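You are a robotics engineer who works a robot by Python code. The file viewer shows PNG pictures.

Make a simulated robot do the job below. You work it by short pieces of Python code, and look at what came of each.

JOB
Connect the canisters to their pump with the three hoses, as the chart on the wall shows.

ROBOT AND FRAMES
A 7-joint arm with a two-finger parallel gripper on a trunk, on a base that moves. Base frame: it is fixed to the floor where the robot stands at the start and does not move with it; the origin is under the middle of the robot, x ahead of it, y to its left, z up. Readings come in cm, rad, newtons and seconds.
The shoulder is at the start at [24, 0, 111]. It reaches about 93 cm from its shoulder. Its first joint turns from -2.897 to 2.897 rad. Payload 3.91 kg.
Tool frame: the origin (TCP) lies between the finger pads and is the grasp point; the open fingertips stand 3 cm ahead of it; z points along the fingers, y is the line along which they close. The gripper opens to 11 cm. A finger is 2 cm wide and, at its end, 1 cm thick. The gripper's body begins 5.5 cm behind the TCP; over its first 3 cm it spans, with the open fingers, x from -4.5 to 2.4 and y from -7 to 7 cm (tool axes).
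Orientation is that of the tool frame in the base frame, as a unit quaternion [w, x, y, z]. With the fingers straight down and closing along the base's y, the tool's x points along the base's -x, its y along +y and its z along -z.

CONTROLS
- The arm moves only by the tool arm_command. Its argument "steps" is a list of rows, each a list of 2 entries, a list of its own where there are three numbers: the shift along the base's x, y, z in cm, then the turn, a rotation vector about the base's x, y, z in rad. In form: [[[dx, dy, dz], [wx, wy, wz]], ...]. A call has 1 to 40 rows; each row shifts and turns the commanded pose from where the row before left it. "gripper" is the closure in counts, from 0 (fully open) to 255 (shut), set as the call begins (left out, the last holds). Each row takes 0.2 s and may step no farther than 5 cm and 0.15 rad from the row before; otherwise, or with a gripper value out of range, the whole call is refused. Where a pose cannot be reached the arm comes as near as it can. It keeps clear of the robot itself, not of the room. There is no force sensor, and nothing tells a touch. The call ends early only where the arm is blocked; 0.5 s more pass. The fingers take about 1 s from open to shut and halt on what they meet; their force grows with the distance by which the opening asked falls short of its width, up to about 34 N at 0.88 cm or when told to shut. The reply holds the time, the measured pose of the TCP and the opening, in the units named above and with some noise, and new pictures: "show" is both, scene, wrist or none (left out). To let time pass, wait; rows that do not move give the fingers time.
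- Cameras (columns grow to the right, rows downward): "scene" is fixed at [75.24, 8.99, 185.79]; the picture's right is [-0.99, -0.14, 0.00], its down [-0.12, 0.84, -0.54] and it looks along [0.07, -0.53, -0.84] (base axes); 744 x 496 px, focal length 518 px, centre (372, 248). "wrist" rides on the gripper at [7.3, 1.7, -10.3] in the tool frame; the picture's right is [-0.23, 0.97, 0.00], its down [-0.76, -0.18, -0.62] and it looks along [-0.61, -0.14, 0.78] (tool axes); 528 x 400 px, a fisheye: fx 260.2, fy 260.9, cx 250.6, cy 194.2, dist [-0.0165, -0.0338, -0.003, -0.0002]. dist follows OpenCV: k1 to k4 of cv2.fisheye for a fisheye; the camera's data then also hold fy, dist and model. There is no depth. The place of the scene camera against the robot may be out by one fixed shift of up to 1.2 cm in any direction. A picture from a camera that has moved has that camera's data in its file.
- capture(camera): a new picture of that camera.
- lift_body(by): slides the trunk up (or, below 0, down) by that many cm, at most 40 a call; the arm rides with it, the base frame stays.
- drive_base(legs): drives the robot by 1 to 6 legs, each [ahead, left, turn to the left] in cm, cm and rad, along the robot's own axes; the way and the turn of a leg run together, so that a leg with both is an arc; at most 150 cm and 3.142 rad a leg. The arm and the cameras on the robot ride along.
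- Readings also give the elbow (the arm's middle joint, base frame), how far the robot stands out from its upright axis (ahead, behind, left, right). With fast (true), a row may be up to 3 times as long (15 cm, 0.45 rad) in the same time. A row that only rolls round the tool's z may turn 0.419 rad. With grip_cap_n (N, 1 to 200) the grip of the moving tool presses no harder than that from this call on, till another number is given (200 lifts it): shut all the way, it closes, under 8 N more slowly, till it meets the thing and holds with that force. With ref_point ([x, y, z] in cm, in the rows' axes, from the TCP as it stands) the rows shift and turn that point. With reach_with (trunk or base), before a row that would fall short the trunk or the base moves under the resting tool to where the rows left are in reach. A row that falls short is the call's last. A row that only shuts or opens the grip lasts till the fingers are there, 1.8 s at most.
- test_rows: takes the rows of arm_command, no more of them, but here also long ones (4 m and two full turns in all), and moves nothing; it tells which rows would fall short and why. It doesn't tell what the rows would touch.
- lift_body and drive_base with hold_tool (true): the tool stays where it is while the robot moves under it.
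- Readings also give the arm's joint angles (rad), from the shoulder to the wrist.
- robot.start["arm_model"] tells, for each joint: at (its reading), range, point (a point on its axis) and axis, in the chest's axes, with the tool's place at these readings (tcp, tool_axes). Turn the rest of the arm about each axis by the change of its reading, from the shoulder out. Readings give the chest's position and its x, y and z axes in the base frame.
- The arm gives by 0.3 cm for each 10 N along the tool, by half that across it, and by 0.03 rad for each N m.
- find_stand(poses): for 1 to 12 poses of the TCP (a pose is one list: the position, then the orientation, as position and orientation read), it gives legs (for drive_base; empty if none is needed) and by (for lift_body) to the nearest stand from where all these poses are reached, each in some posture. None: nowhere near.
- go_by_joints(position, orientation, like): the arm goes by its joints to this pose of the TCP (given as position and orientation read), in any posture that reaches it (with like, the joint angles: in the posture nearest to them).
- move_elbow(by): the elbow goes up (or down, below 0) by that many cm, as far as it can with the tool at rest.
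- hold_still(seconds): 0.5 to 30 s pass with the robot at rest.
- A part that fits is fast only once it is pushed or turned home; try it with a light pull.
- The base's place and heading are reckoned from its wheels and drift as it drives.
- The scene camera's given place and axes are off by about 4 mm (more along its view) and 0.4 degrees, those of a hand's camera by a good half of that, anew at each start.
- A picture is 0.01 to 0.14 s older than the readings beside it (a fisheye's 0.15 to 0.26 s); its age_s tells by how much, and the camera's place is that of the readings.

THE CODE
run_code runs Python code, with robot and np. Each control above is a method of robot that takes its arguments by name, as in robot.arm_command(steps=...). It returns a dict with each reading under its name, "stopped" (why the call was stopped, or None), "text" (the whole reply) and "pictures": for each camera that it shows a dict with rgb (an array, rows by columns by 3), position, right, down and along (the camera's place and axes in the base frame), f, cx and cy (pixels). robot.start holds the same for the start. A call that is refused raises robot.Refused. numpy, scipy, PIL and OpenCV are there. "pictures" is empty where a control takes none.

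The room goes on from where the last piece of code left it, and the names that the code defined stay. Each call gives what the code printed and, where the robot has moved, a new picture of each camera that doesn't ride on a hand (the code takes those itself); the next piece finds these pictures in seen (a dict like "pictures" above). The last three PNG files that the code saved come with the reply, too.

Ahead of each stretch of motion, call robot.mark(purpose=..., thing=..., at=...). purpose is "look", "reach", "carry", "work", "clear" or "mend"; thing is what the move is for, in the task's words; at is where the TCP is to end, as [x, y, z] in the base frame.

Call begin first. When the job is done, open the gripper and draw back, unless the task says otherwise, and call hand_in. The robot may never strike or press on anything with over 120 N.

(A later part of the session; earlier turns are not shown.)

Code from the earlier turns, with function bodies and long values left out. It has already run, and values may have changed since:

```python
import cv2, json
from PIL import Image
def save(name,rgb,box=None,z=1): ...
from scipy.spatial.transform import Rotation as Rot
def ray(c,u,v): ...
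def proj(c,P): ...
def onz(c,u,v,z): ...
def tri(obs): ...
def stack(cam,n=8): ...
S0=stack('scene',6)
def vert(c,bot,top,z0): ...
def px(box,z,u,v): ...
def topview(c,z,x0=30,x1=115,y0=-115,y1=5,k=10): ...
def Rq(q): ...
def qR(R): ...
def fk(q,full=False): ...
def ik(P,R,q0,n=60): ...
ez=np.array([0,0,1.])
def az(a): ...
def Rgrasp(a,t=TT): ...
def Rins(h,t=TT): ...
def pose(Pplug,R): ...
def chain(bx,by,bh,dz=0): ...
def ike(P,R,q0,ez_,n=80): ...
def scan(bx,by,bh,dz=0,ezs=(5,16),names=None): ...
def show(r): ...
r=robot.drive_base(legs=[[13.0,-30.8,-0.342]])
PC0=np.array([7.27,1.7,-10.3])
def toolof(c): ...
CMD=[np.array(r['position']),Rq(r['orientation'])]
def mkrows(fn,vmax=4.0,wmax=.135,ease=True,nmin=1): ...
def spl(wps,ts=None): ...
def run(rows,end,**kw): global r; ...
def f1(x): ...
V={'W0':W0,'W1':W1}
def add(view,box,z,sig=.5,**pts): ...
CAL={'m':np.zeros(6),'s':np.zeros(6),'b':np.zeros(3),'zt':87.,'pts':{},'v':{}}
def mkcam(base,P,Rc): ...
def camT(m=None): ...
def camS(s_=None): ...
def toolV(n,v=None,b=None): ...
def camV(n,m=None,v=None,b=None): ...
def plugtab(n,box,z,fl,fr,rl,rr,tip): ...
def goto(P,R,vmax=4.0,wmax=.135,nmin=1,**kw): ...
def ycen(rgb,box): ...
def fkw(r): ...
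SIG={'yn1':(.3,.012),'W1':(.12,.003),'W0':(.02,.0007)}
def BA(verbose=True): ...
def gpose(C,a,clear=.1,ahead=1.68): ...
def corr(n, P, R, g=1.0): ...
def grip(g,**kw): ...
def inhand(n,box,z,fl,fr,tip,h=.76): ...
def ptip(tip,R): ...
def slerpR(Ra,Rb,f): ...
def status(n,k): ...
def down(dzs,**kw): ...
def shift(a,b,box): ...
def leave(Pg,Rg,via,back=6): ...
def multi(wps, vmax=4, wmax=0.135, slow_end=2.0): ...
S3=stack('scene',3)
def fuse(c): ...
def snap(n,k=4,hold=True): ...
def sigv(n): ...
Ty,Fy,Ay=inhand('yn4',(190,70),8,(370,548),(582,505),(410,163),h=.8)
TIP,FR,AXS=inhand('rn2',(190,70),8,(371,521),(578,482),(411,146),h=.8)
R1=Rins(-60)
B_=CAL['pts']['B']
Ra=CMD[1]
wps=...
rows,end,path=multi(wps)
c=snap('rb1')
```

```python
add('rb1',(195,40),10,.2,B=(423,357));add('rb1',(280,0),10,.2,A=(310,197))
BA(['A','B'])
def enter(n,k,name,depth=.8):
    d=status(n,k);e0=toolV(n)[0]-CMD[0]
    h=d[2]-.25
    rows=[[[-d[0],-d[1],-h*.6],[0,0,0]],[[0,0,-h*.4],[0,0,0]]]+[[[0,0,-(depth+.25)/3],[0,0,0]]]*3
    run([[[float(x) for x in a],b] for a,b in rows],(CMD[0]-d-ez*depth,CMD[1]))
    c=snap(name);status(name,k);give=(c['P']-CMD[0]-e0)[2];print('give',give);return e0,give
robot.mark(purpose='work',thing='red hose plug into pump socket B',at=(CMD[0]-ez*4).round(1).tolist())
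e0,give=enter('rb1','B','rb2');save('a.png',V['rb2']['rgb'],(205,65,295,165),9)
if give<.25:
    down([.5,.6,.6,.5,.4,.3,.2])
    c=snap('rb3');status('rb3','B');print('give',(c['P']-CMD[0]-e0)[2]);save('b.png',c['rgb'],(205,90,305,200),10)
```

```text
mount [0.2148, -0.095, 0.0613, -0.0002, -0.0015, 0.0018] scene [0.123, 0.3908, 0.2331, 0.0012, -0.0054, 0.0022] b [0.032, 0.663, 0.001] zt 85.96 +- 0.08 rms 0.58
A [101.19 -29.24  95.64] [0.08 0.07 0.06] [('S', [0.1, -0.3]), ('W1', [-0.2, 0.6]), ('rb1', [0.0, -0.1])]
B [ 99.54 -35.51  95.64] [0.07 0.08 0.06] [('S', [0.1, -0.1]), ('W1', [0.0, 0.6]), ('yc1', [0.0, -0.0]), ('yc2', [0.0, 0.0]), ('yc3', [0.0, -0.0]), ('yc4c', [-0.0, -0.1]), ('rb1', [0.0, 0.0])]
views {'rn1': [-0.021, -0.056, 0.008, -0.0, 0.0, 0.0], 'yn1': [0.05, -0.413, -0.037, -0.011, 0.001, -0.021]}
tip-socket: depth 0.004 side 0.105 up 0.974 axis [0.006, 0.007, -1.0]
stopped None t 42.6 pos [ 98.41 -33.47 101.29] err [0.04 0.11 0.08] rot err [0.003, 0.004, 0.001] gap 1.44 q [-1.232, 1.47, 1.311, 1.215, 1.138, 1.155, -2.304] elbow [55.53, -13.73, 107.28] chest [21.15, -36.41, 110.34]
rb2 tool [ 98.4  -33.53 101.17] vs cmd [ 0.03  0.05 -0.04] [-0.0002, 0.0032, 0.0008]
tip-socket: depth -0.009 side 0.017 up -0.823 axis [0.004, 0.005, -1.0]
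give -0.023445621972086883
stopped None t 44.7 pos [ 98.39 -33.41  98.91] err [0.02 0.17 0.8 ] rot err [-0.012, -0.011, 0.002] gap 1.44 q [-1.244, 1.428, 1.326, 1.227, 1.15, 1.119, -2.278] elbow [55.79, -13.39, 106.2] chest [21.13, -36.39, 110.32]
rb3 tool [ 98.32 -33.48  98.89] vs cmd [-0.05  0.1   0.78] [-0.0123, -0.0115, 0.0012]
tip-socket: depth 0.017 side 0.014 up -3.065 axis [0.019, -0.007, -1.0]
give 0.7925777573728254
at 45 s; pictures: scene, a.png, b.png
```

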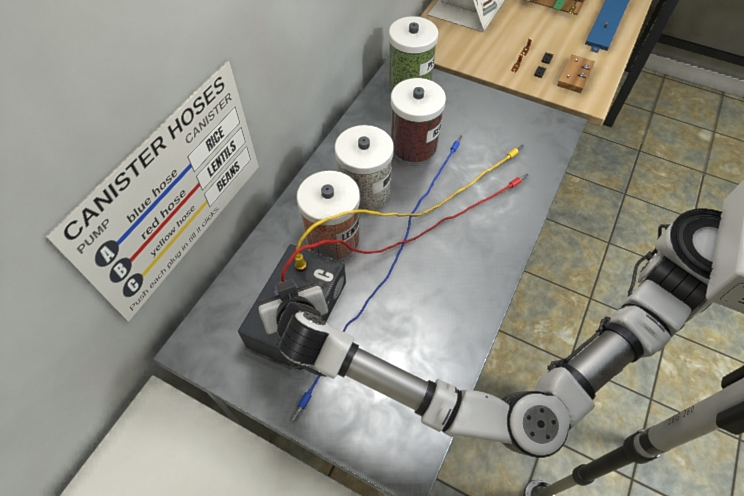

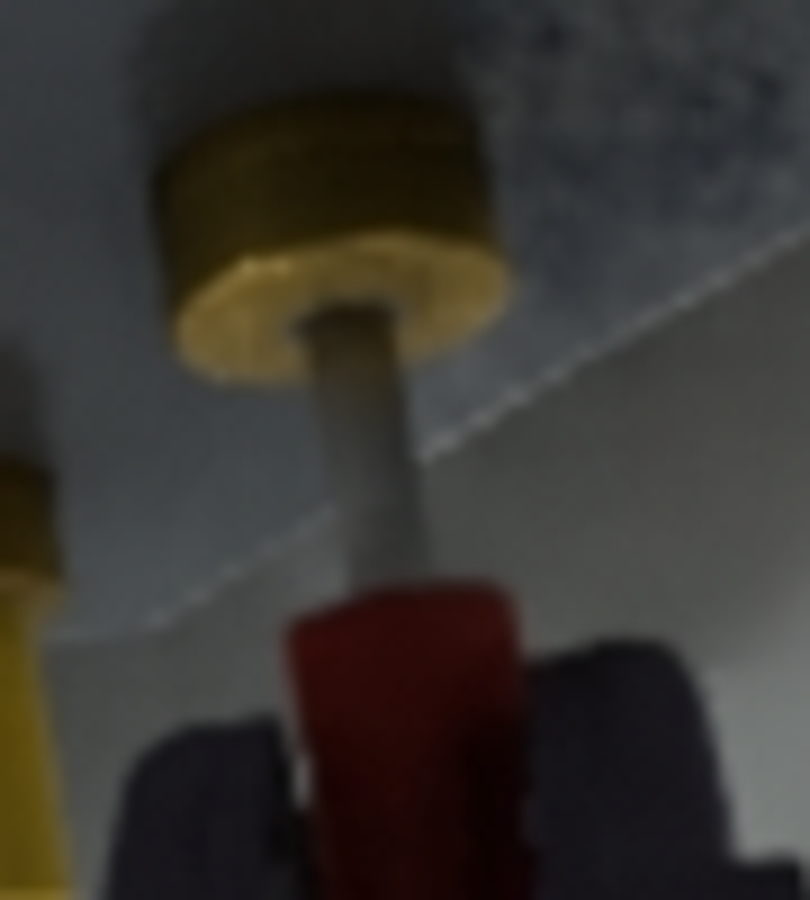

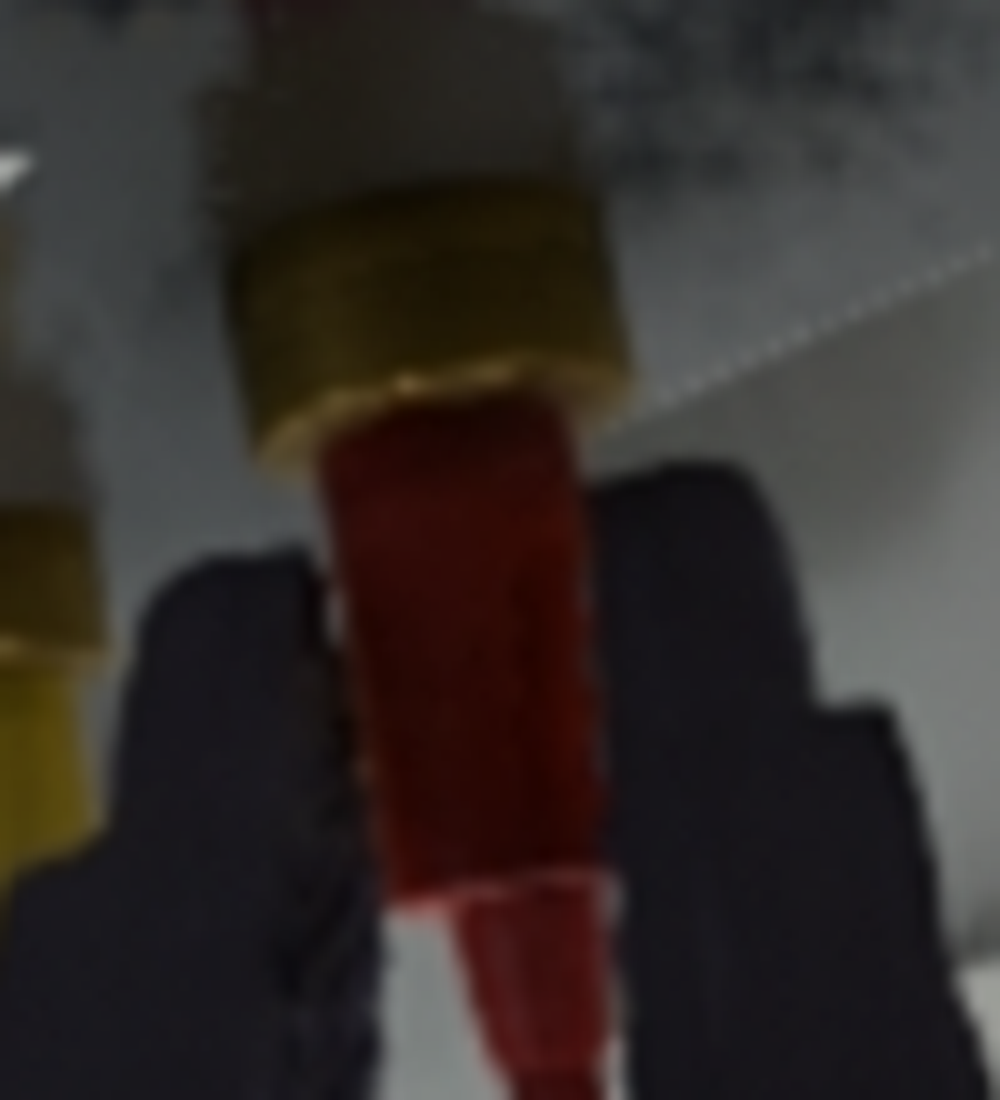

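```python
def pull(n0,n1,give,e0):
    down([-give*.55,-give*.45,-.25])
    c=snap(n1);print('pull give',(c['P']-CMD[0]-e0)[2],'socket shift px',shift(V[n0],c,(220,100,275,126)),'plug shift',shift(V[n0],c,(240,170,270,198)))
    return c
c=pull('rb3','rb4',.8,e0);save('a.png',c['rgb'],(205,90,305,200),7)
plugtab('yn1',(390,30),5,(148,175),(190,158),(193,272),(232,255),(125,80))
plugtab('yn2',(400,20),5,(277,125),(315,108),(340,243),(378,228),(232,12))
print({k:CAL['pts'][k] for k in('bnc','ptl','pbl','ptr','pbr')})
Q=[onz(camS(),*px((280,360),7,*q),CAL['zt']+.8) for q in [(200,235),(92,420)]];print(np.degrees(np.arctan2(*(Q[1]-Q[0])[1::-1])))
# body width from the scene picture at the red grasp
P,R=toolV('rn1')
im=Image.fromarray(S3['rgb']).crop((360,320,460,440)).resize((900,1080),Image.LANCZOS);im=np.array(im)
for q in [(2.4,5.7,-5.5),(2.4,-5.7,-5.5),(2.4,5.7,-10),(2.4,-5.7,-10),(-2.4,5.7,-10),(-2.4,-5.7,-10),tuple(PC0)]:
    u=(proj(camS(),P+R@q)-[360,320]+.5)*9;cv2.circle(im,(int(u[0]),int(u[1])),5,(0,255,0),-1)
save('b.png',im)
```

```text
stopped None t 46.0 pos [ 98.37 -33.53  98.95] err [ 0.    0.05 -0.21] rot err [-0.001, 0.005, -0.002] gap 1.44 q [-1.237, 1.438, 1.328, 1.22, 1.147, 1.134, -2.281] elbow [55.38, -13.55, 106.39] chest [21.34, -36.33, 110.33]
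rb4 tool [ 98.4  -33.53  98.91] vs cmd [ 0.03  0.05 -0.25] [-0.0026, 0.0023, -0.0014]
pull give -0.23382051428329476 socket shift px (array([-0.18, -0.35], dtype=float32), 0.99) plug shift (array([0.  , 0.12], dtype=float32), 0.99)
centre [ 92.9  -17.01  86.66] az 70.1 (body 69.8) len 2.95 pin 2.82 dia 2.02 1.83
centre [ 92.86 -17.03  86.66] az 71.0 (body 71.0) len 2.93 pin 2.86 dia 2.31 2.12
{'bnc': array([ 92.72, -17.05,  86.76]), 'ptl': array([ 94.69, -23.09,  94.34]), 'pbl': array([ 95.01, -23.05,  85.99]), 'ptr': array([ 89.3 , -44.  ,  94.07]), 'pbr': array([ 89.36, -43.88,  85.98])}
70.76619263611794
at 47 s; pictures: scene, a.png, b.png
```

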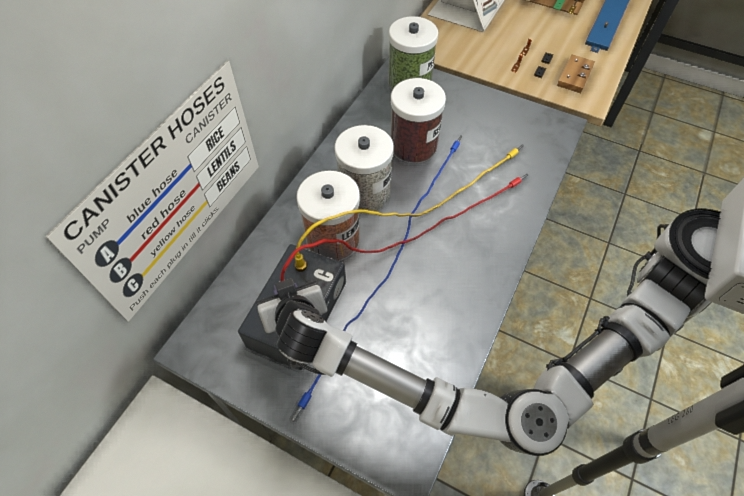

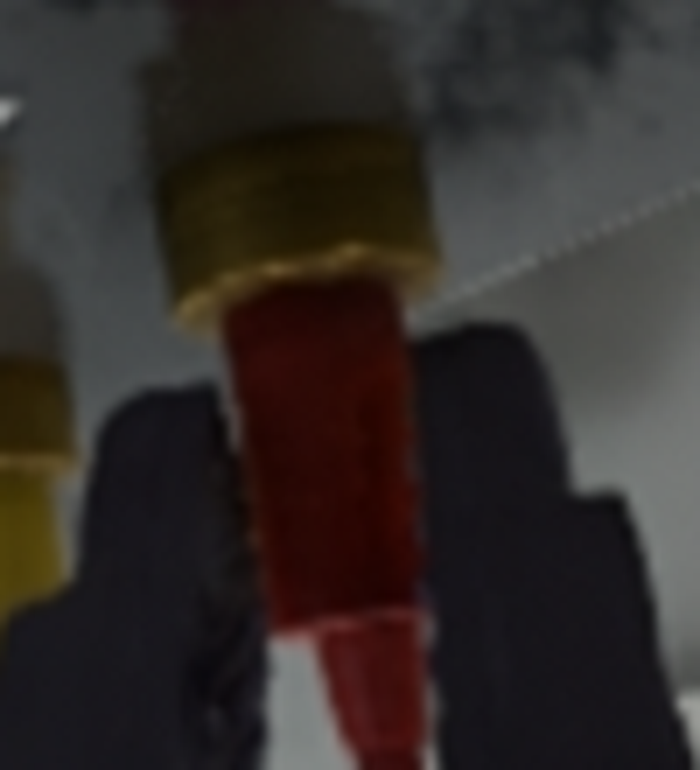

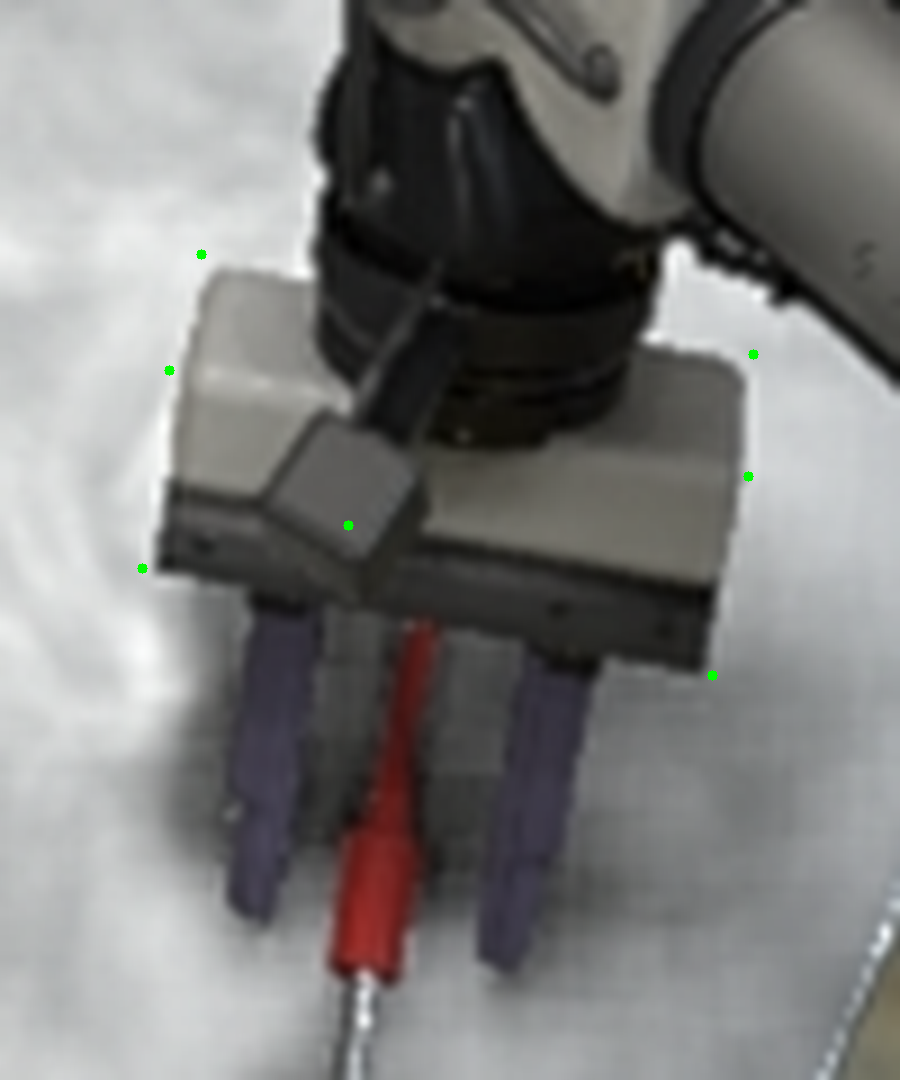

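```python
def bcen(c,box):
    a=c['rgb'][box[1]:box[3],box[0]:box[2]].astype(float);w=np.clip((a[...,2]-a[...,0])/(a.sum(-1)+30)-.08,0,.15)
    Y,X=np.mgrid[box[1]:box[3],box[0]:box[2]];return np.array([(w*X).sum()/w.sum(),(w*Y).sum()/w.sum()])
S4=stack('scene',3);print(bcen(S0,(294,391,314,412)),bcen(S4,(294,391,314,412)))
a_=70.7;wl=az(a_-90)
Pg,Rg=gpose(CAL['pts']['bnc']-wl*2.4,a_,clear=.13,ahead=1.85)
P0,R0=CMD
wps=[(P0-R0[:,2]*6,R0),(np.array([91.5,-21,103.5]),slerpR(R0,Rg,.45)),(Pg+ez*9,Rg),(Pg,Rg)]
rows,end,path=multi(wps);print(len(rows),Pg);print(robot.test_rows(steps=rows)['text'])
def handpts(gap):
    pts=[(x,y,z) for x in(-2.4,0,2.4) for y in(-5.5,-2.7,0,2.7,5.5) for z in(-5.5,-7.7,-10)]+[(-4.5,y,z) for y in(-2,2) for z in(-5.5,-10)]
    pts+=[(x,sg*(gap/2+t),z) for x in(-1,1) for sg in(-1,1) for t,z in((0,3),(.8,3),(1.3,1),(1.4,-2),(1.4,-5.5))]
    pts+=[tuple(PC0+[dx+.8,dy,dz-1]) for dx in(-1.6,1.6) for dy in(-1.6,1.6) for dz in(-1.6,1.6)]
    pts+=[(rad*np.cos(t),rad*np.sin(t),z) for t in np.arange(0,6.28,.52) for rad,z in((3.5,-12),(4,-16),(5.5,-20.5),(4.5,-24))]
    return np.array(pts,float)
pc=CAL['pts']['pbl'];pu=CAL['pts']['pbr']-pc;pu[2]=0;pL=np.linalg.norm(pu);pu/=pL;pv=np.cross(ez,pu)
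def dpump(Q):
    q=np.c_[(Q-pc)@pu,(Q-pc)@pv,Q[:,2]];lo=np.array([0,0,80]);hi=np.array([pL,12.5,94.4]);return np.linalg.norm(np.maximum(np.maximum(lo-q,q-hi),0),axis=1)
for P,R in path:
    Q=P+handpts(7.6)@R.T;print(P,'pump %.1f'%dpump(Q).min(),'plugB %.1f'%np.min(np.linalg.norm(Q[:,None]-(CAL['pts']['B']+ez*np.arange(0,11)[:,None])[None],axis=2)))
```

```text
[304.77 399.29] [304.56 399.31]
20 [ 89.84 -18.    89.03]
every row is in reach
[ 97.7  -32.44 100.46] pump 3.4 plugB 3.8
[ 96.59 -30.53 102.52] pump 5.4 plugB 4.7
[ 94.82 -27.29 103.22] pump 6.0 plugB 7.5
[ 93.8  -25.38 103.34] pump 6.3 plugB 9.4
[ 93.11 -24.07 103.41] pump 6.4 plugB 10.8
[ 92.56 -23.02 103.46] pump 6.6 plugB 11.9
[ 92.1  -22.12 103.48] pump 6.9 plugB 12.8
[ 91.69 -21.35 103.5 ] pump 7.2 plugB 13.7
[ 91.33 -20.7  103.48] pump 7.1 plugB 13.6
[ 91.05 -20.17 103.31] pump 6.9 plugB 13.5
[ 90.79 -19.71 103.02] pump 6.7 plugB 13.3
[ 90.57 -19.3  102.62] pump 6.4 plugB 13.1
[ 90.36 -18.92 102.1 ] pump 6.2 plugB 12.5
[ 90.16 -18.57 101.38] pump 5.8 plugB 11.7
[ 89.98 -18.24 100.32] pump 5.3 plugB 10.9
[ 89.84 -18.    97.61] pump 3.7 plugB 10.7
[ 89.84 -18.    94.28] pump 1.8 plugB 10.4
[ 89.84 -18.    91.91] pump 1.2 plugB 9.7
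[ 89.84 -18.    90.23] pump 1.1 plugB 9.4
[ 89.84 -18.    89.03] pump 1.1 plugB 9.4
at 47 s; pictures: scene
```

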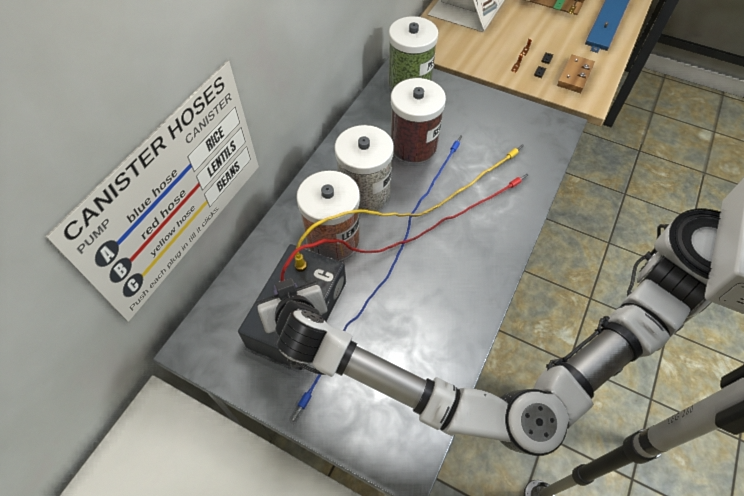

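```python
robot.mark(purpose='clear',thing='red hose plug in socket B',at=[96,-29.6,103])
grip(162)
robot.mark(purpose='reach',thing='blue hose, pump end',at=Pg.round(1).tolist())
run(rows,end,gripper=79)
c=snap('bn1');save('a.png',c['rgb'],None,2)
print(proj(camV('bn1'),CAL['pts']['bnc']))
```

```text
stopped None t 47.5 pos [ 98.38 -33.45  99.19] err [0.01 0.13 0.03] rot err [-0.002, 0.003, -0.001] gap 4.04 q [-1.237, 1.44, 1.326, 1.218, 1.147, 1.134, -2.283] elbow [55.68, -13.43, 106.56] chest [21.33, -36.31, 110.36]
stopped None t 51.9 pos [ 89.85 -18.03  88.87] err [ 0.01 -0.03 -0.16] rot err [-0.001, 0.003, 0.004] gap 7.54 q [-1.215, 1.799, 1.96, 1.573, 2.0, 1.442, -2.009] elbow [55.65, -14.36, 117.24] chest [21.33, -36.31, 110.36]
bn1 tool [ 89.85 -17.97  88.92] vs cmd [ 0.    0.03 -0.11] [-0.0009, 0.0027, 0.0037]
[294.14 148.92]
at 52 s; pictures: scene, a.png
```

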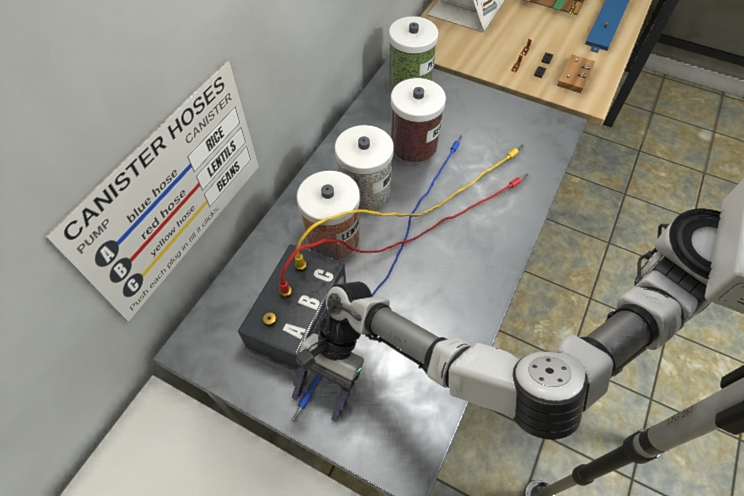

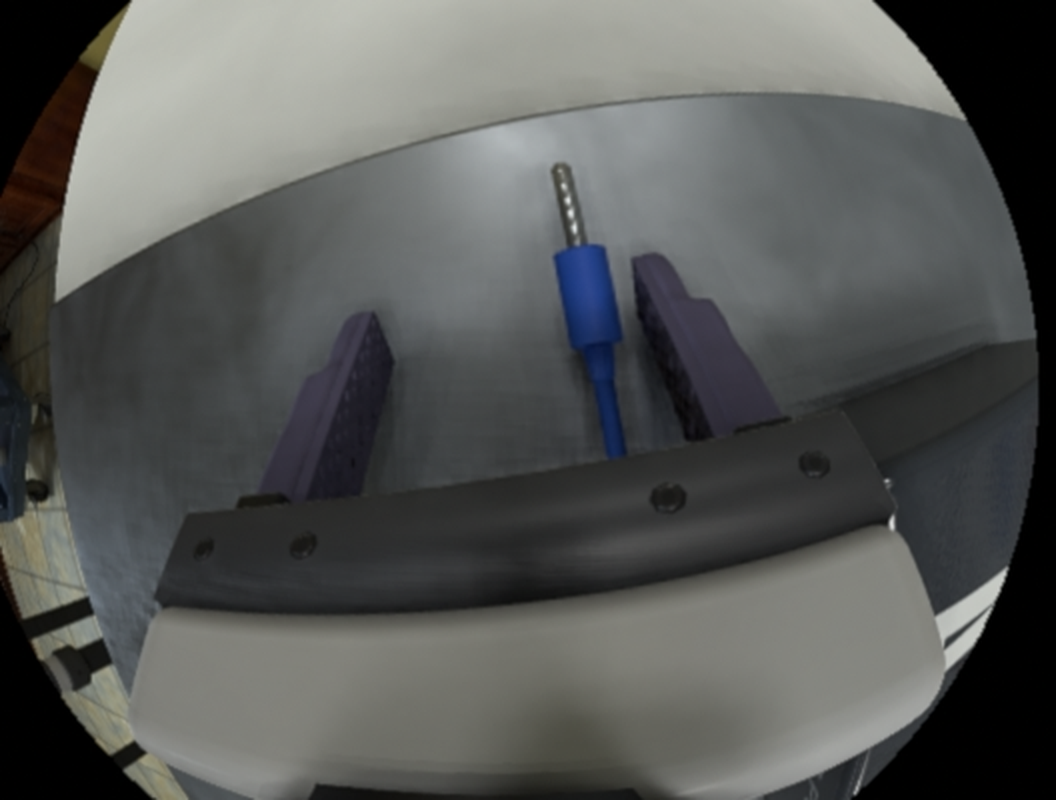

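```python
grip(255,grip_cap_n=6)
grip(255,grip_cap_n=200)
c=snap('bn2');save('a.png',c['rgb'],(190,70,330,220),8)
```

```text
stopped None t 57.6 pos [ 89.81 -18.08  88.99] err [-0.03 -0.08 -0.04] rot err [0.0, 0.002, 0.004] gap 1.53 q [-1.216, 1.799, 1.96, 1.576, 2.0, 1.442, -2.011] elbow [55.76, -14.19, 117.31] chest [21.33, -36.31, 110.36]
stopped None t 58.5 pos [ 89.81 -18.08  88.99] err [-0.03 -0.08 -0.04] rot err [0.0, 0.002, 0.004] gap 1.47 q [-1.216, 1.799, 1.96, 1.576, 2.0, 1.442, -2.011] elbow [55.76, -14.19, 117.31] chest [21.33, -36.31, 110.36]
bn2 tool [ 89.74 -18.12  88.93] vs cmd [-0.11 -0.12 -0.1 ] [-0.0008, 0.0025, 0.0037]
at 59 s; pictures: scene, a.png
```

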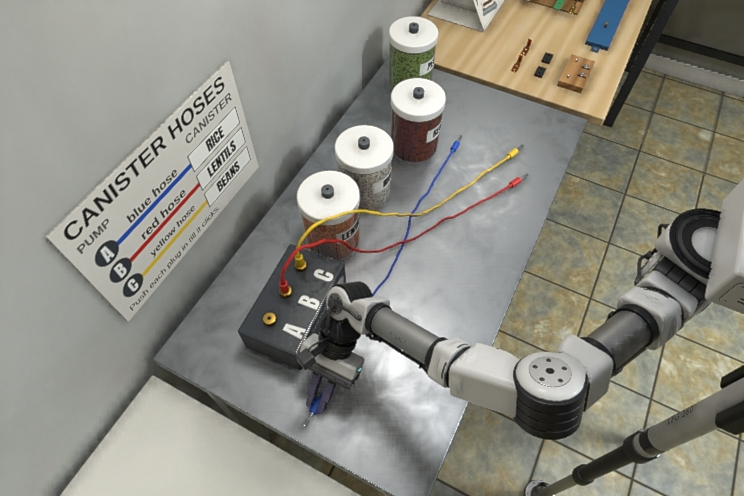

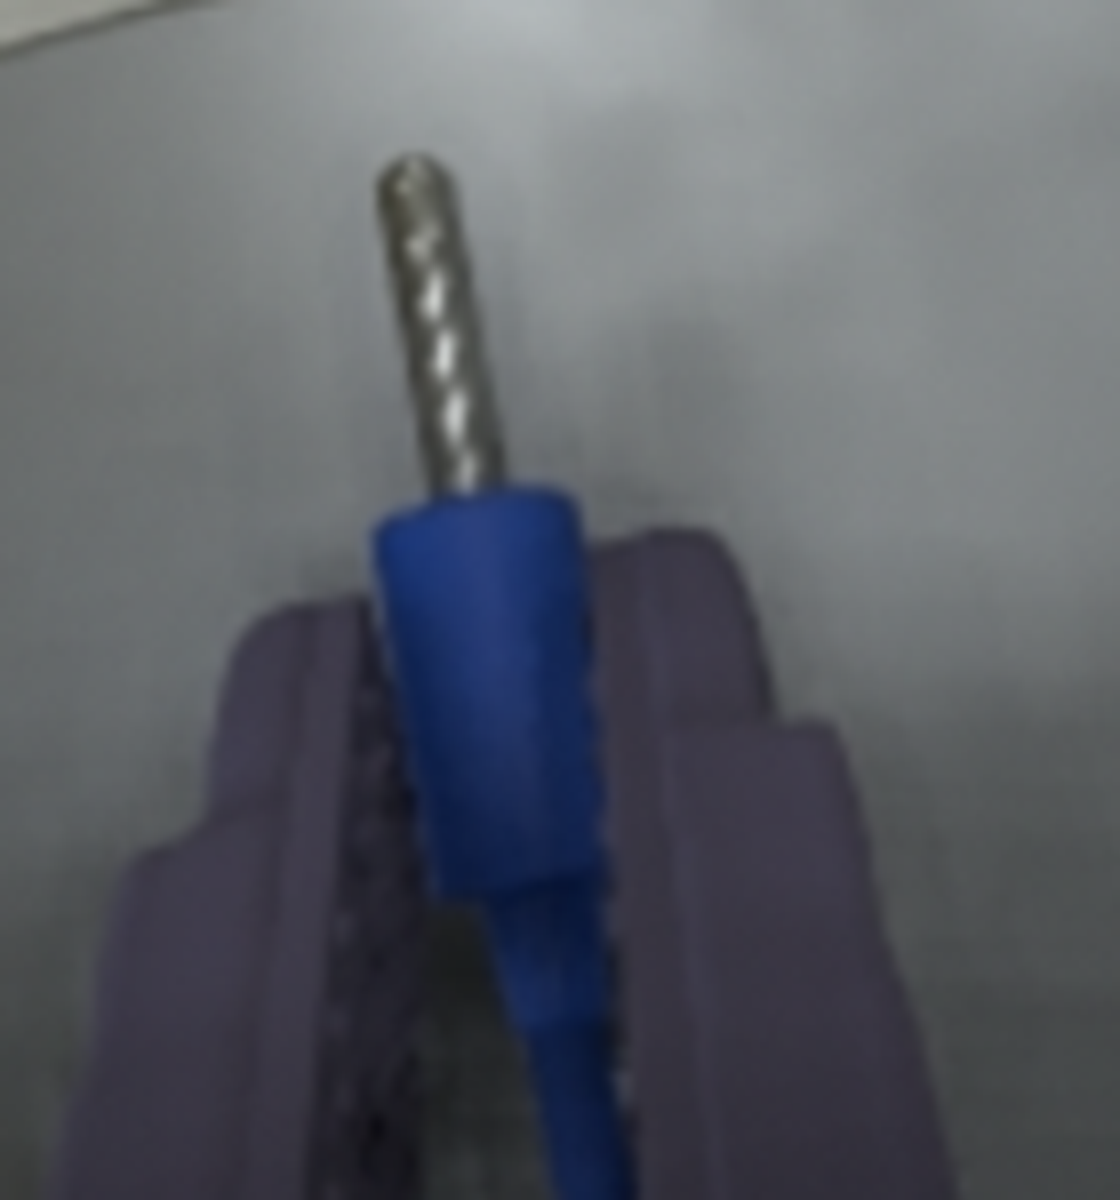

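```python
TIP,FR,AXS=inhand('bn2',(190,70),8,(370,535),(579,495),(409,151),h=.8)
Ra=CMD[1];R1=Rins(-75);E=ptip((85.5,-14,97.5),R1)
wps=[(CMD[0]+[-1.5,1,6],slerpR(Ra,R1,.08)),(np.array([86,-13,101.]),slerpR(Ra,R1,.55)),E]
rows,end,path=multi(wps,slow_end=3);print(len(rows));t=robot.test_rows(steps=rows)['text'];print(t)
print([round(float(dpump(P+handpts(1.5)@R.T).min()),1) for P,R in path],[round(float((P+R@TIP)[2]),1) for P,R in path])
if t.startswith('every'):
    robot.mark(purpose='carry',thing='blue hose to pump socket A, drawing its far plug clear of the canisters',at=[100,-27.2,103])
    run(rows,end)
    c=snap('ba1');save('a.png',c['rgb'],None,2)
    S4=stack('scene',3);save('b.png',topview(mkcam(S4,camS()['position'],np.c_[camS()['right'],camS()['down'],camS()['along']]),86.7))
```

```text
tip [3.4  0.02 5.68] front [ 1.08 -0.01  3.73] axis [0.77 0.01 0.64] pin 3.0323379643706083 dia 1.5788733978141378
14
every row is in reach
[1.7, 3.5, 6.7, 8.8, 9.9, 10.6, 11.2, 11.7, 12.2, 12.6, 13.1, 13.6, 14.0, 14.3] [88.5, 91.1, 92.9, 93.7, 94.1, 94.3, 94.5, 94.8, 95.1, 95.5, 96.0, 96.5, 97.0, 97.5]
stopped None t 62.3 pos [ 84.97 -11.8  103.75] err [ 0.05  0.12 -0.01] rot err [0.001, 0.001, 0.002] gap 1.47 q [-1.527, 1.546, 1.318, 1.011, 0.855, 1.656, -1.763] elbow [47.19, -7.11, 110.47] chest [21.33, -36.31, 110.36]
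ba1 tool [ 85.04 -11.8  103.72] vs cmd [ 0.11  0.12 -0.03] [-0.0045, 0.0029, 0.0]
at 63 s; pictures: scene, a.png, b.png
```

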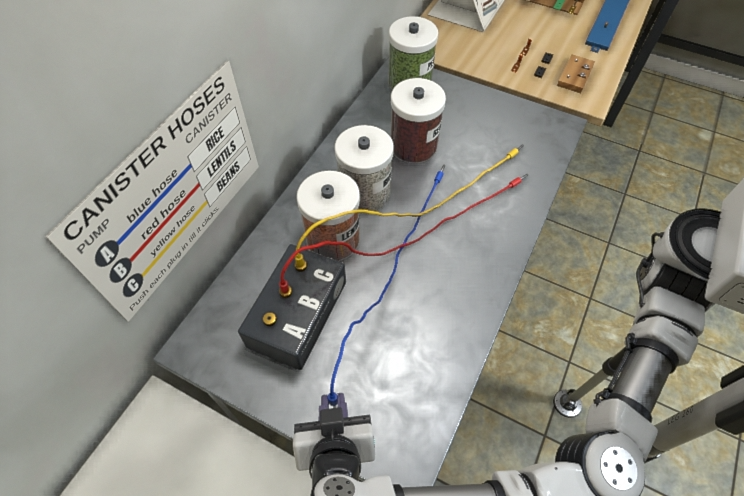

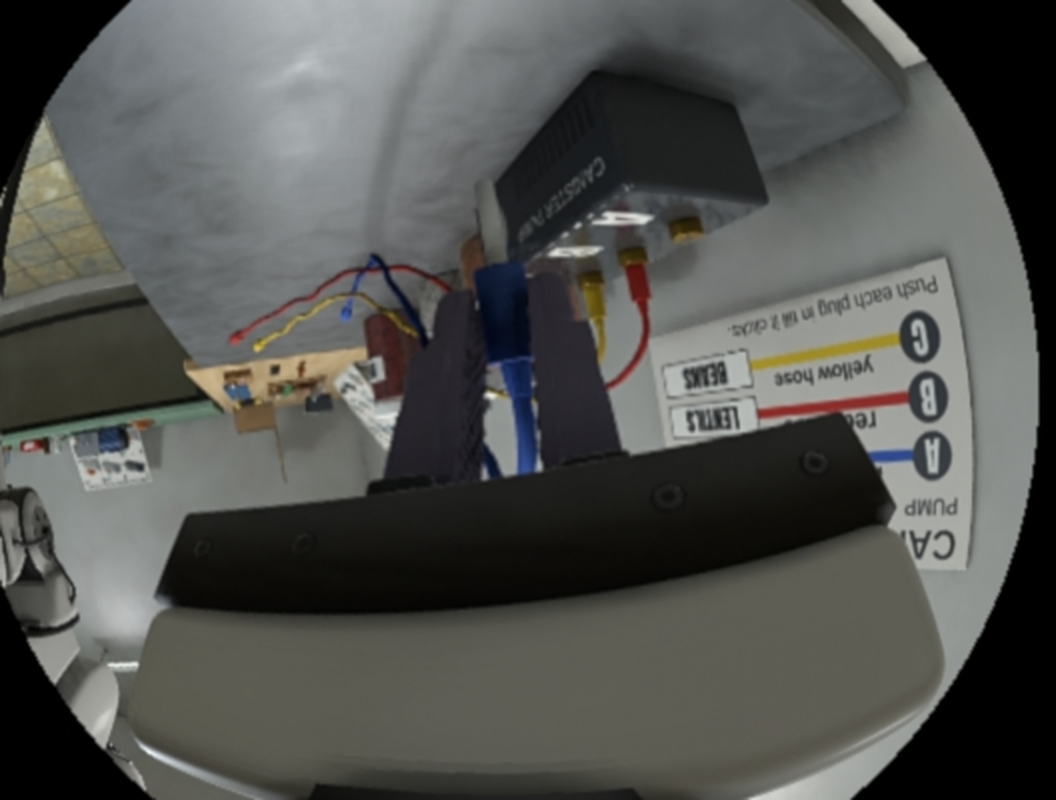

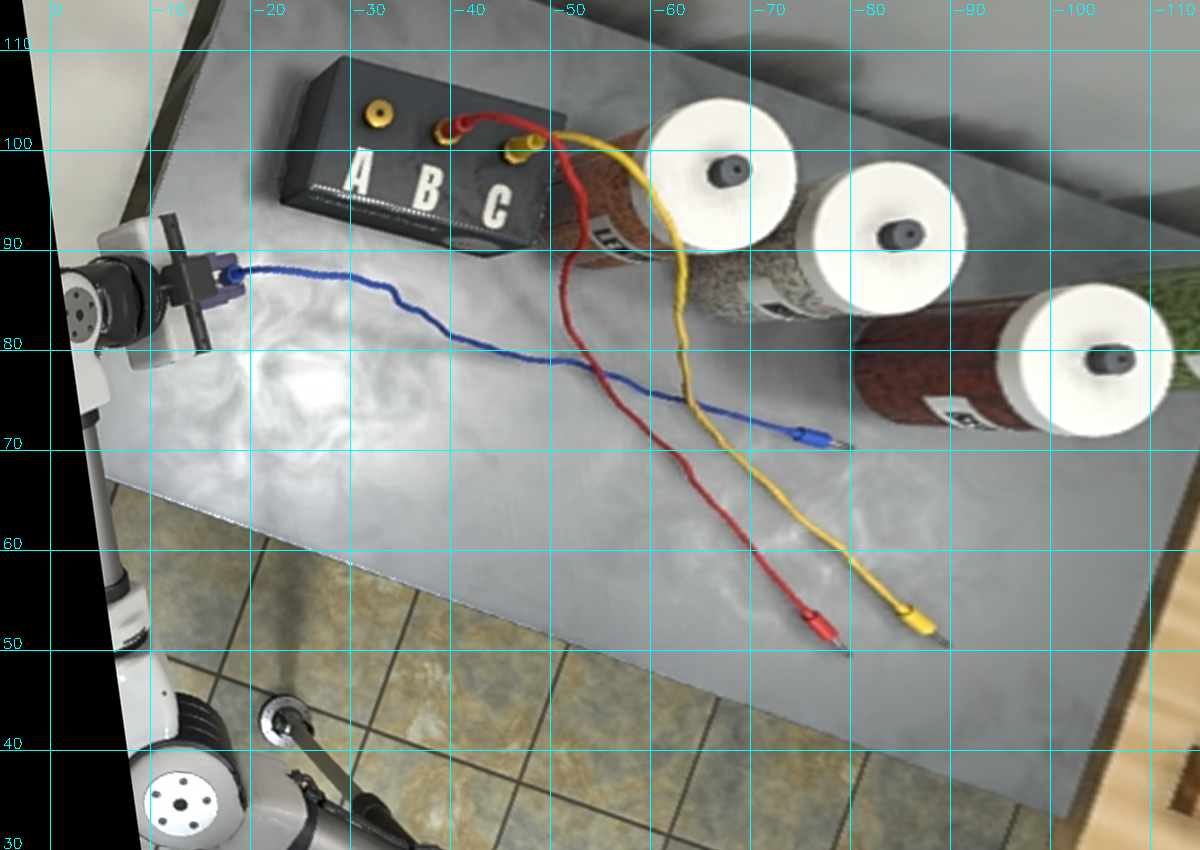

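```python
A_=CAL['pts']['A'];R1=Rins(-60)
wps=[(ptip(A_+[-5,4.5,3.6],R1)[0],slerpR(CMD[1],R1,.85)),ptip(A_+[0,0,1.0],R1)]
rows,end,path=multi(wps);t=robot.test_rows(steps=rows)['text'];print(len(rows),t)
if t.startswith('every'):
    robot.mark(purpose='carry',thing='blue hose to pump socket A',at=end[0].round(1).tolist())
    run(rows,end)
    c=snap('ba2');status('ba2','A');save('a.png',c['rgb'],(195,40,295,150),10);save('b.png',c['rgb'],None,2)
    print((proj(camV('ba2'),CAL['pts']['A'])-[195,40]+.5)*10,(proj(camT(),TIP)-[195,40]+.5)*10)
```

```text
9 every row is in reach
stopped None t 64.9 pos [100.09 -27.27 103.  ] err [-0.01  0.11  0.1 ] rot err [-0.0, -0.001, -0.004] gap 1.47 q [-1.204, 1.574, 1.389, 0.965, 0.941, 1.234, -2.1] elbow [57.0, -14.27, 111.16] chest [21.34, -36.31, 110.36]
ba2 tool [100.05 -27.27 102.98] vs cmd [-0.05  0.11  0.08] [0.0008, -0.0008, -0.0049]
tip-socket: depth -0.123 side 0.011 up 1.080 axis [0.007, 0.006, -1.0]
[435.43 352.71] [461.25 488.75]
at 66 s; pictures: scene, a.png, b.png
```

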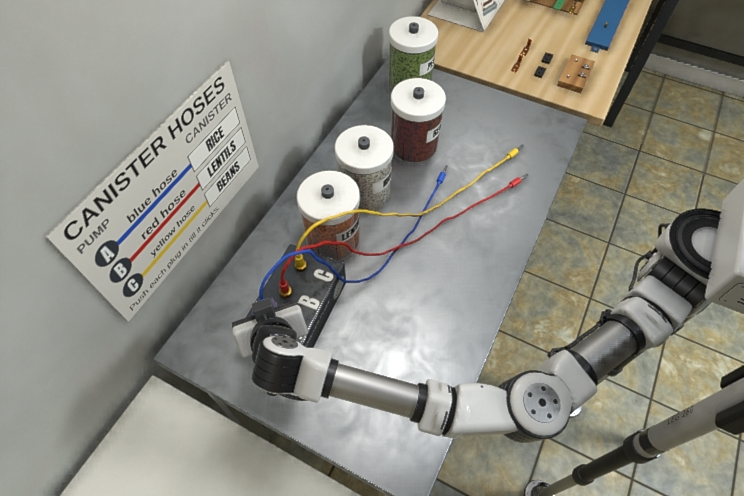

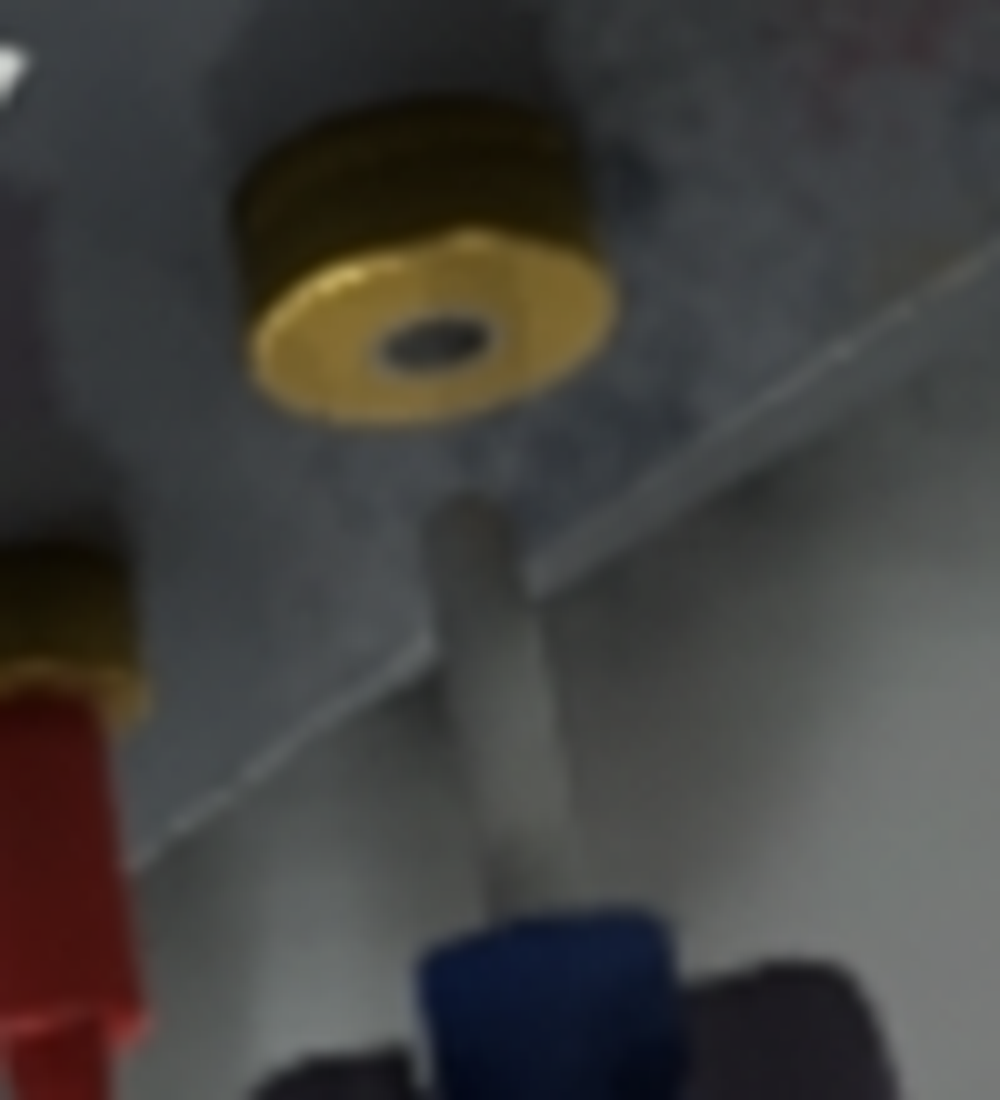

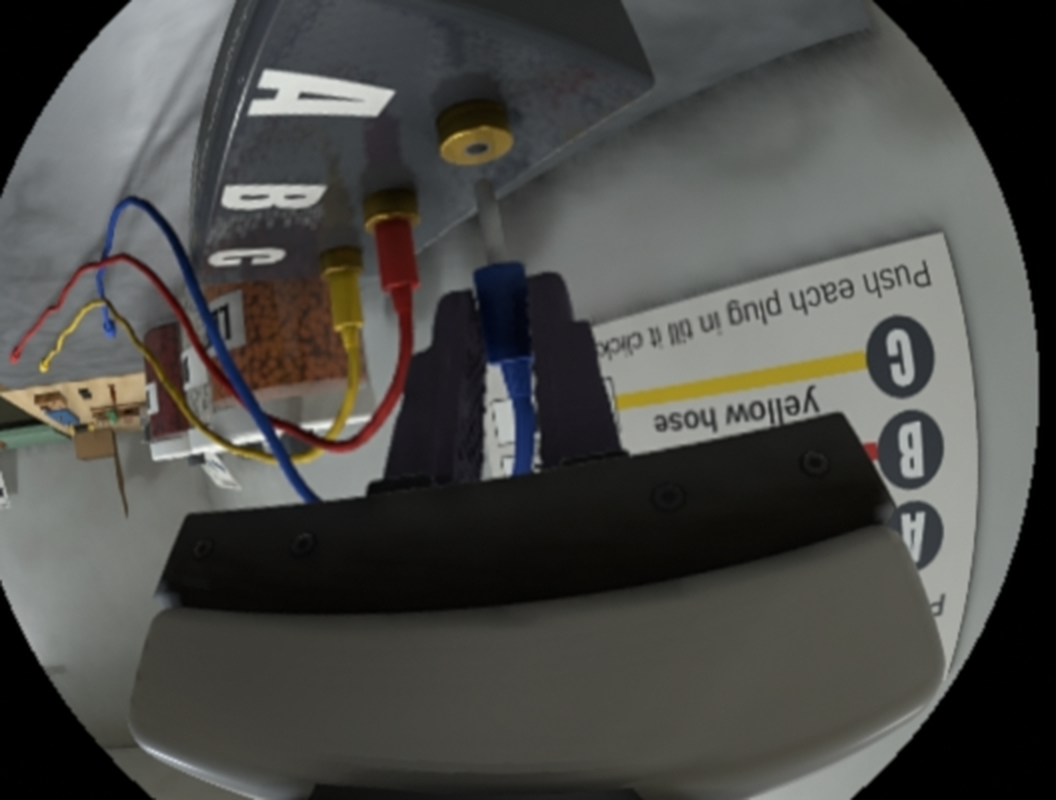

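```python
add('ba2',(195,40),10,.2,A=(437,343))
BA(['A'])
robot.mark(purpose='work',thing='blue hose plug into pump socket A',at=(CMD[0]-ez*4).round(1).tolist())
e0,give=enter('ba2','A','ba3');save('a.png',V['ba3']['rgb'],(205,65,295,165),7)
if give<.25:
    down([.5,.6,.6,.5,.4,.35,.25])
    c=snap('ba4');status('ba4','A');give=(c['P']-CMD[0]-e0)[2];print('give',give);save('b.png',c['rgb'],(205,90,305,200),10)
```

```text
mount [0.2167, -0.0961, 0.0639, -0.0002, -0.0017, 0.0016] scene [0.1198, 0.4011, 0.2478, 0.0012, -0.0055, 0.0022] b [0.023, 0.665, 0.001] zt 85.96 +- 0.08 rms 0.57
A [101.21 -29.24  95.62] [0.06 0.07 0.05] [('S', [0.0, -0.3]), ('W1', [-0.2, 0.6]), ('rb1', [0.0, -0.1]), ('ba2', [0.0, 0.0])]
views {'rb1': [-0.0, 0.063, -0.048, 0.0, 0.0, 0.0], 'rn1': [-0.021, -0.055, 0.008, -0.0, 0.0, 0.0], 'yn1': [0.049, -0.413, -0.038, -0.01, 0.001, -0.021], 'yn3': [0.012, -0.055, -0.01, -0.0, 0.0, -0.003]}
tip-socket: depth -0.112 side -0.011 up 1.140 axis [0.007, 0.006, -1.0]
stopped None t 66.8 pos [100.19 -27.25 100.93] err [ 0.03  0.22 -0.03] rot err [0.002, 0.002, -0.007] gap 1.47 q [-1.21, 1.546, 1.401, 0.976, 0.951, 1.211, -2.084] elbow [56.03, -14.11, 110.02] chest [21.34, -36.31, 110.36]
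ba3 tool [100.16 -27.28 100.92] vs cmd [-0.01  0.2  -0.04] [0.0031, 0.0002, -0.0045]
tip-socket: depth -0.085 side 0.086 up -0.956 axis [0.006, 0.009, -1.0]
give -0.14999923013516536
stopped None t 69.1 pos [ 99.93 -27.26  98.86] err [-0.23  0.21  1.1 ] rot err [-0.008, -0.012, -0.003] gap 1.47 q [-1.215, 1.508, 1.412, 0.984, 0.958, 1.18, -2.056] elbow [56.28, -13.84, 108.68] chest [21.1, -36.47, 110.38]
ba4 tool [100.   -27.31  98.83] vs cmd [-0.17  0.16  1.07] [-0.008, -0.0139, -0.0026]
tip-socket: depth -0.032 side -0.025 up -3.009 axis [0.02, -0.003, -1.0]
give 0.959809847934693
at 70 s; pictures: scene, a.png, b.png
```

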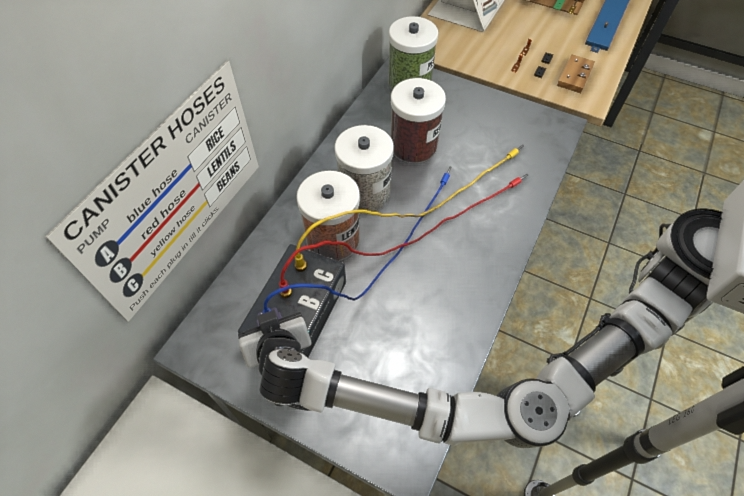

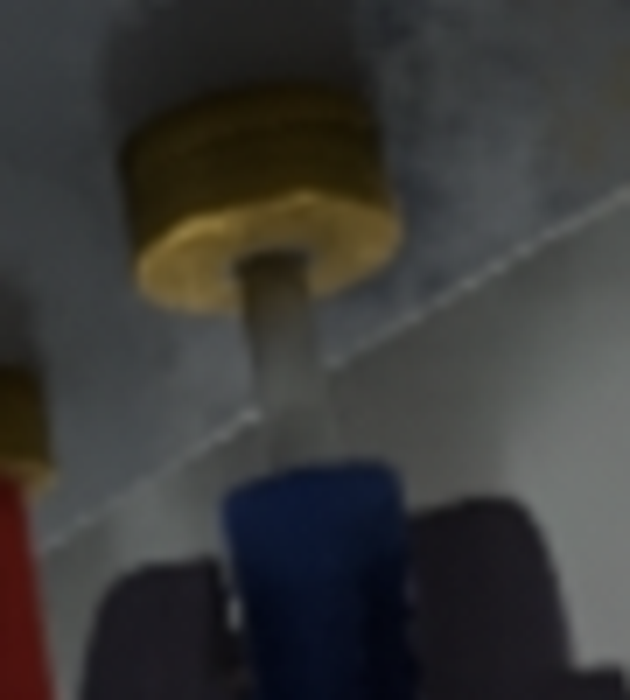

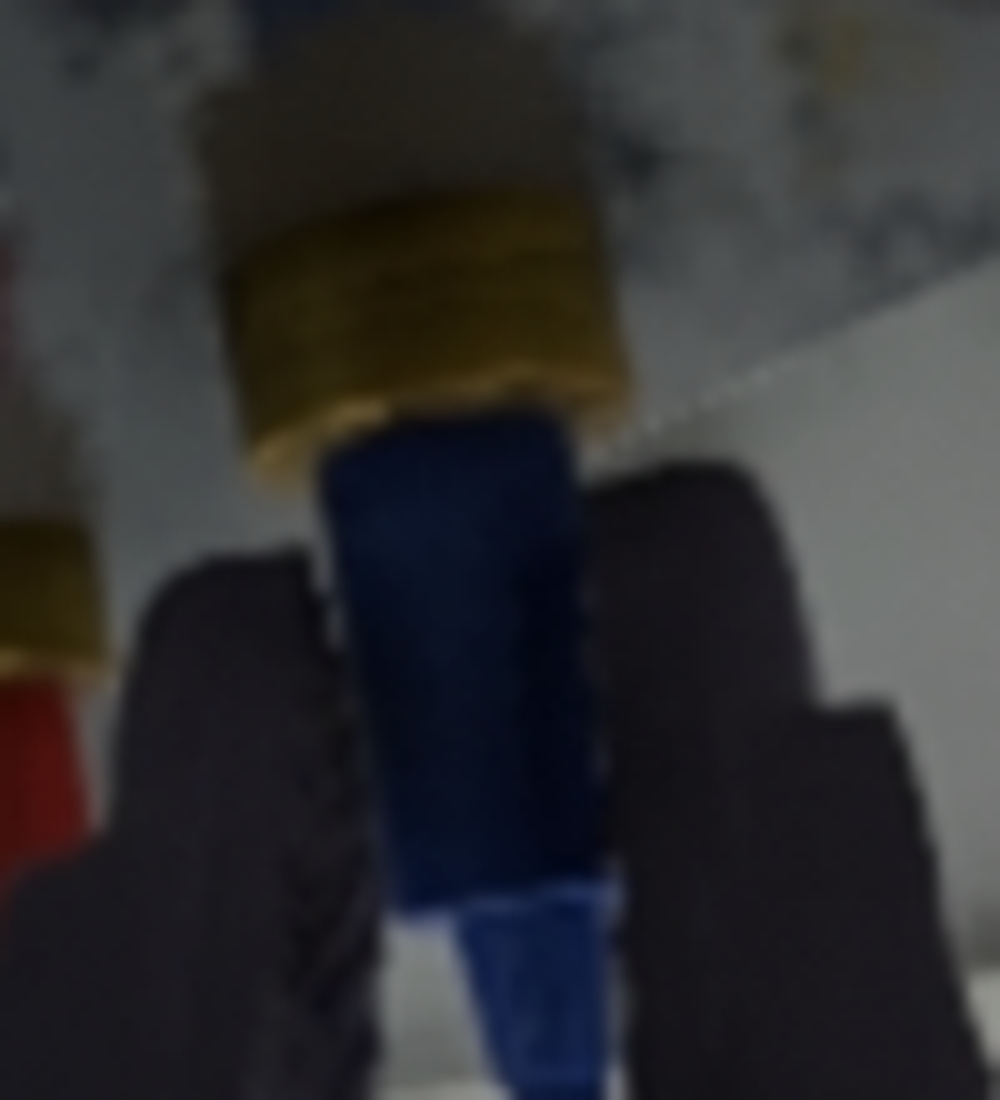

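```python
e0=np.array([0,.15,.02])
c=pull('ba4','ba5',1.05,e0)
S5=stack('scene',5);save('a.png',S5['rgb'],(420,130,540,210),9);save('b.png',S5['rgb'],(290,70,450,240),7)
save('c.png',V['yc1']['rgb'],(120,170,200,220),14)
```

```text
stopped None t 70.4 pos [100.16 -27.48  98.83] err [-0.   -0.01 -0.23] rot err [0.005, 0.004, -0.004] gap 1.47 q [-1.21, 1.518, 1.415, 0.977, 0.96, 1.196, -2.065] elbow [56.21, -14.15, 109.32] chest [21.31, -36.35, 110.25]
ba5 tool [100.18 -27.41  98.85] vs cmd [ 0.02  0.06 -0.21] [0.0044, 0.0044, -0.0065]
pull give -0.2275062176300264 socket shift px (array([ 0.1 , -0.45], dtype=float32), 0.99) plug shift (array([-0.01,  0.19], dtype=float32), 0.99)
at 71 s; pictures: scene, a.png, b.png, c.png
```

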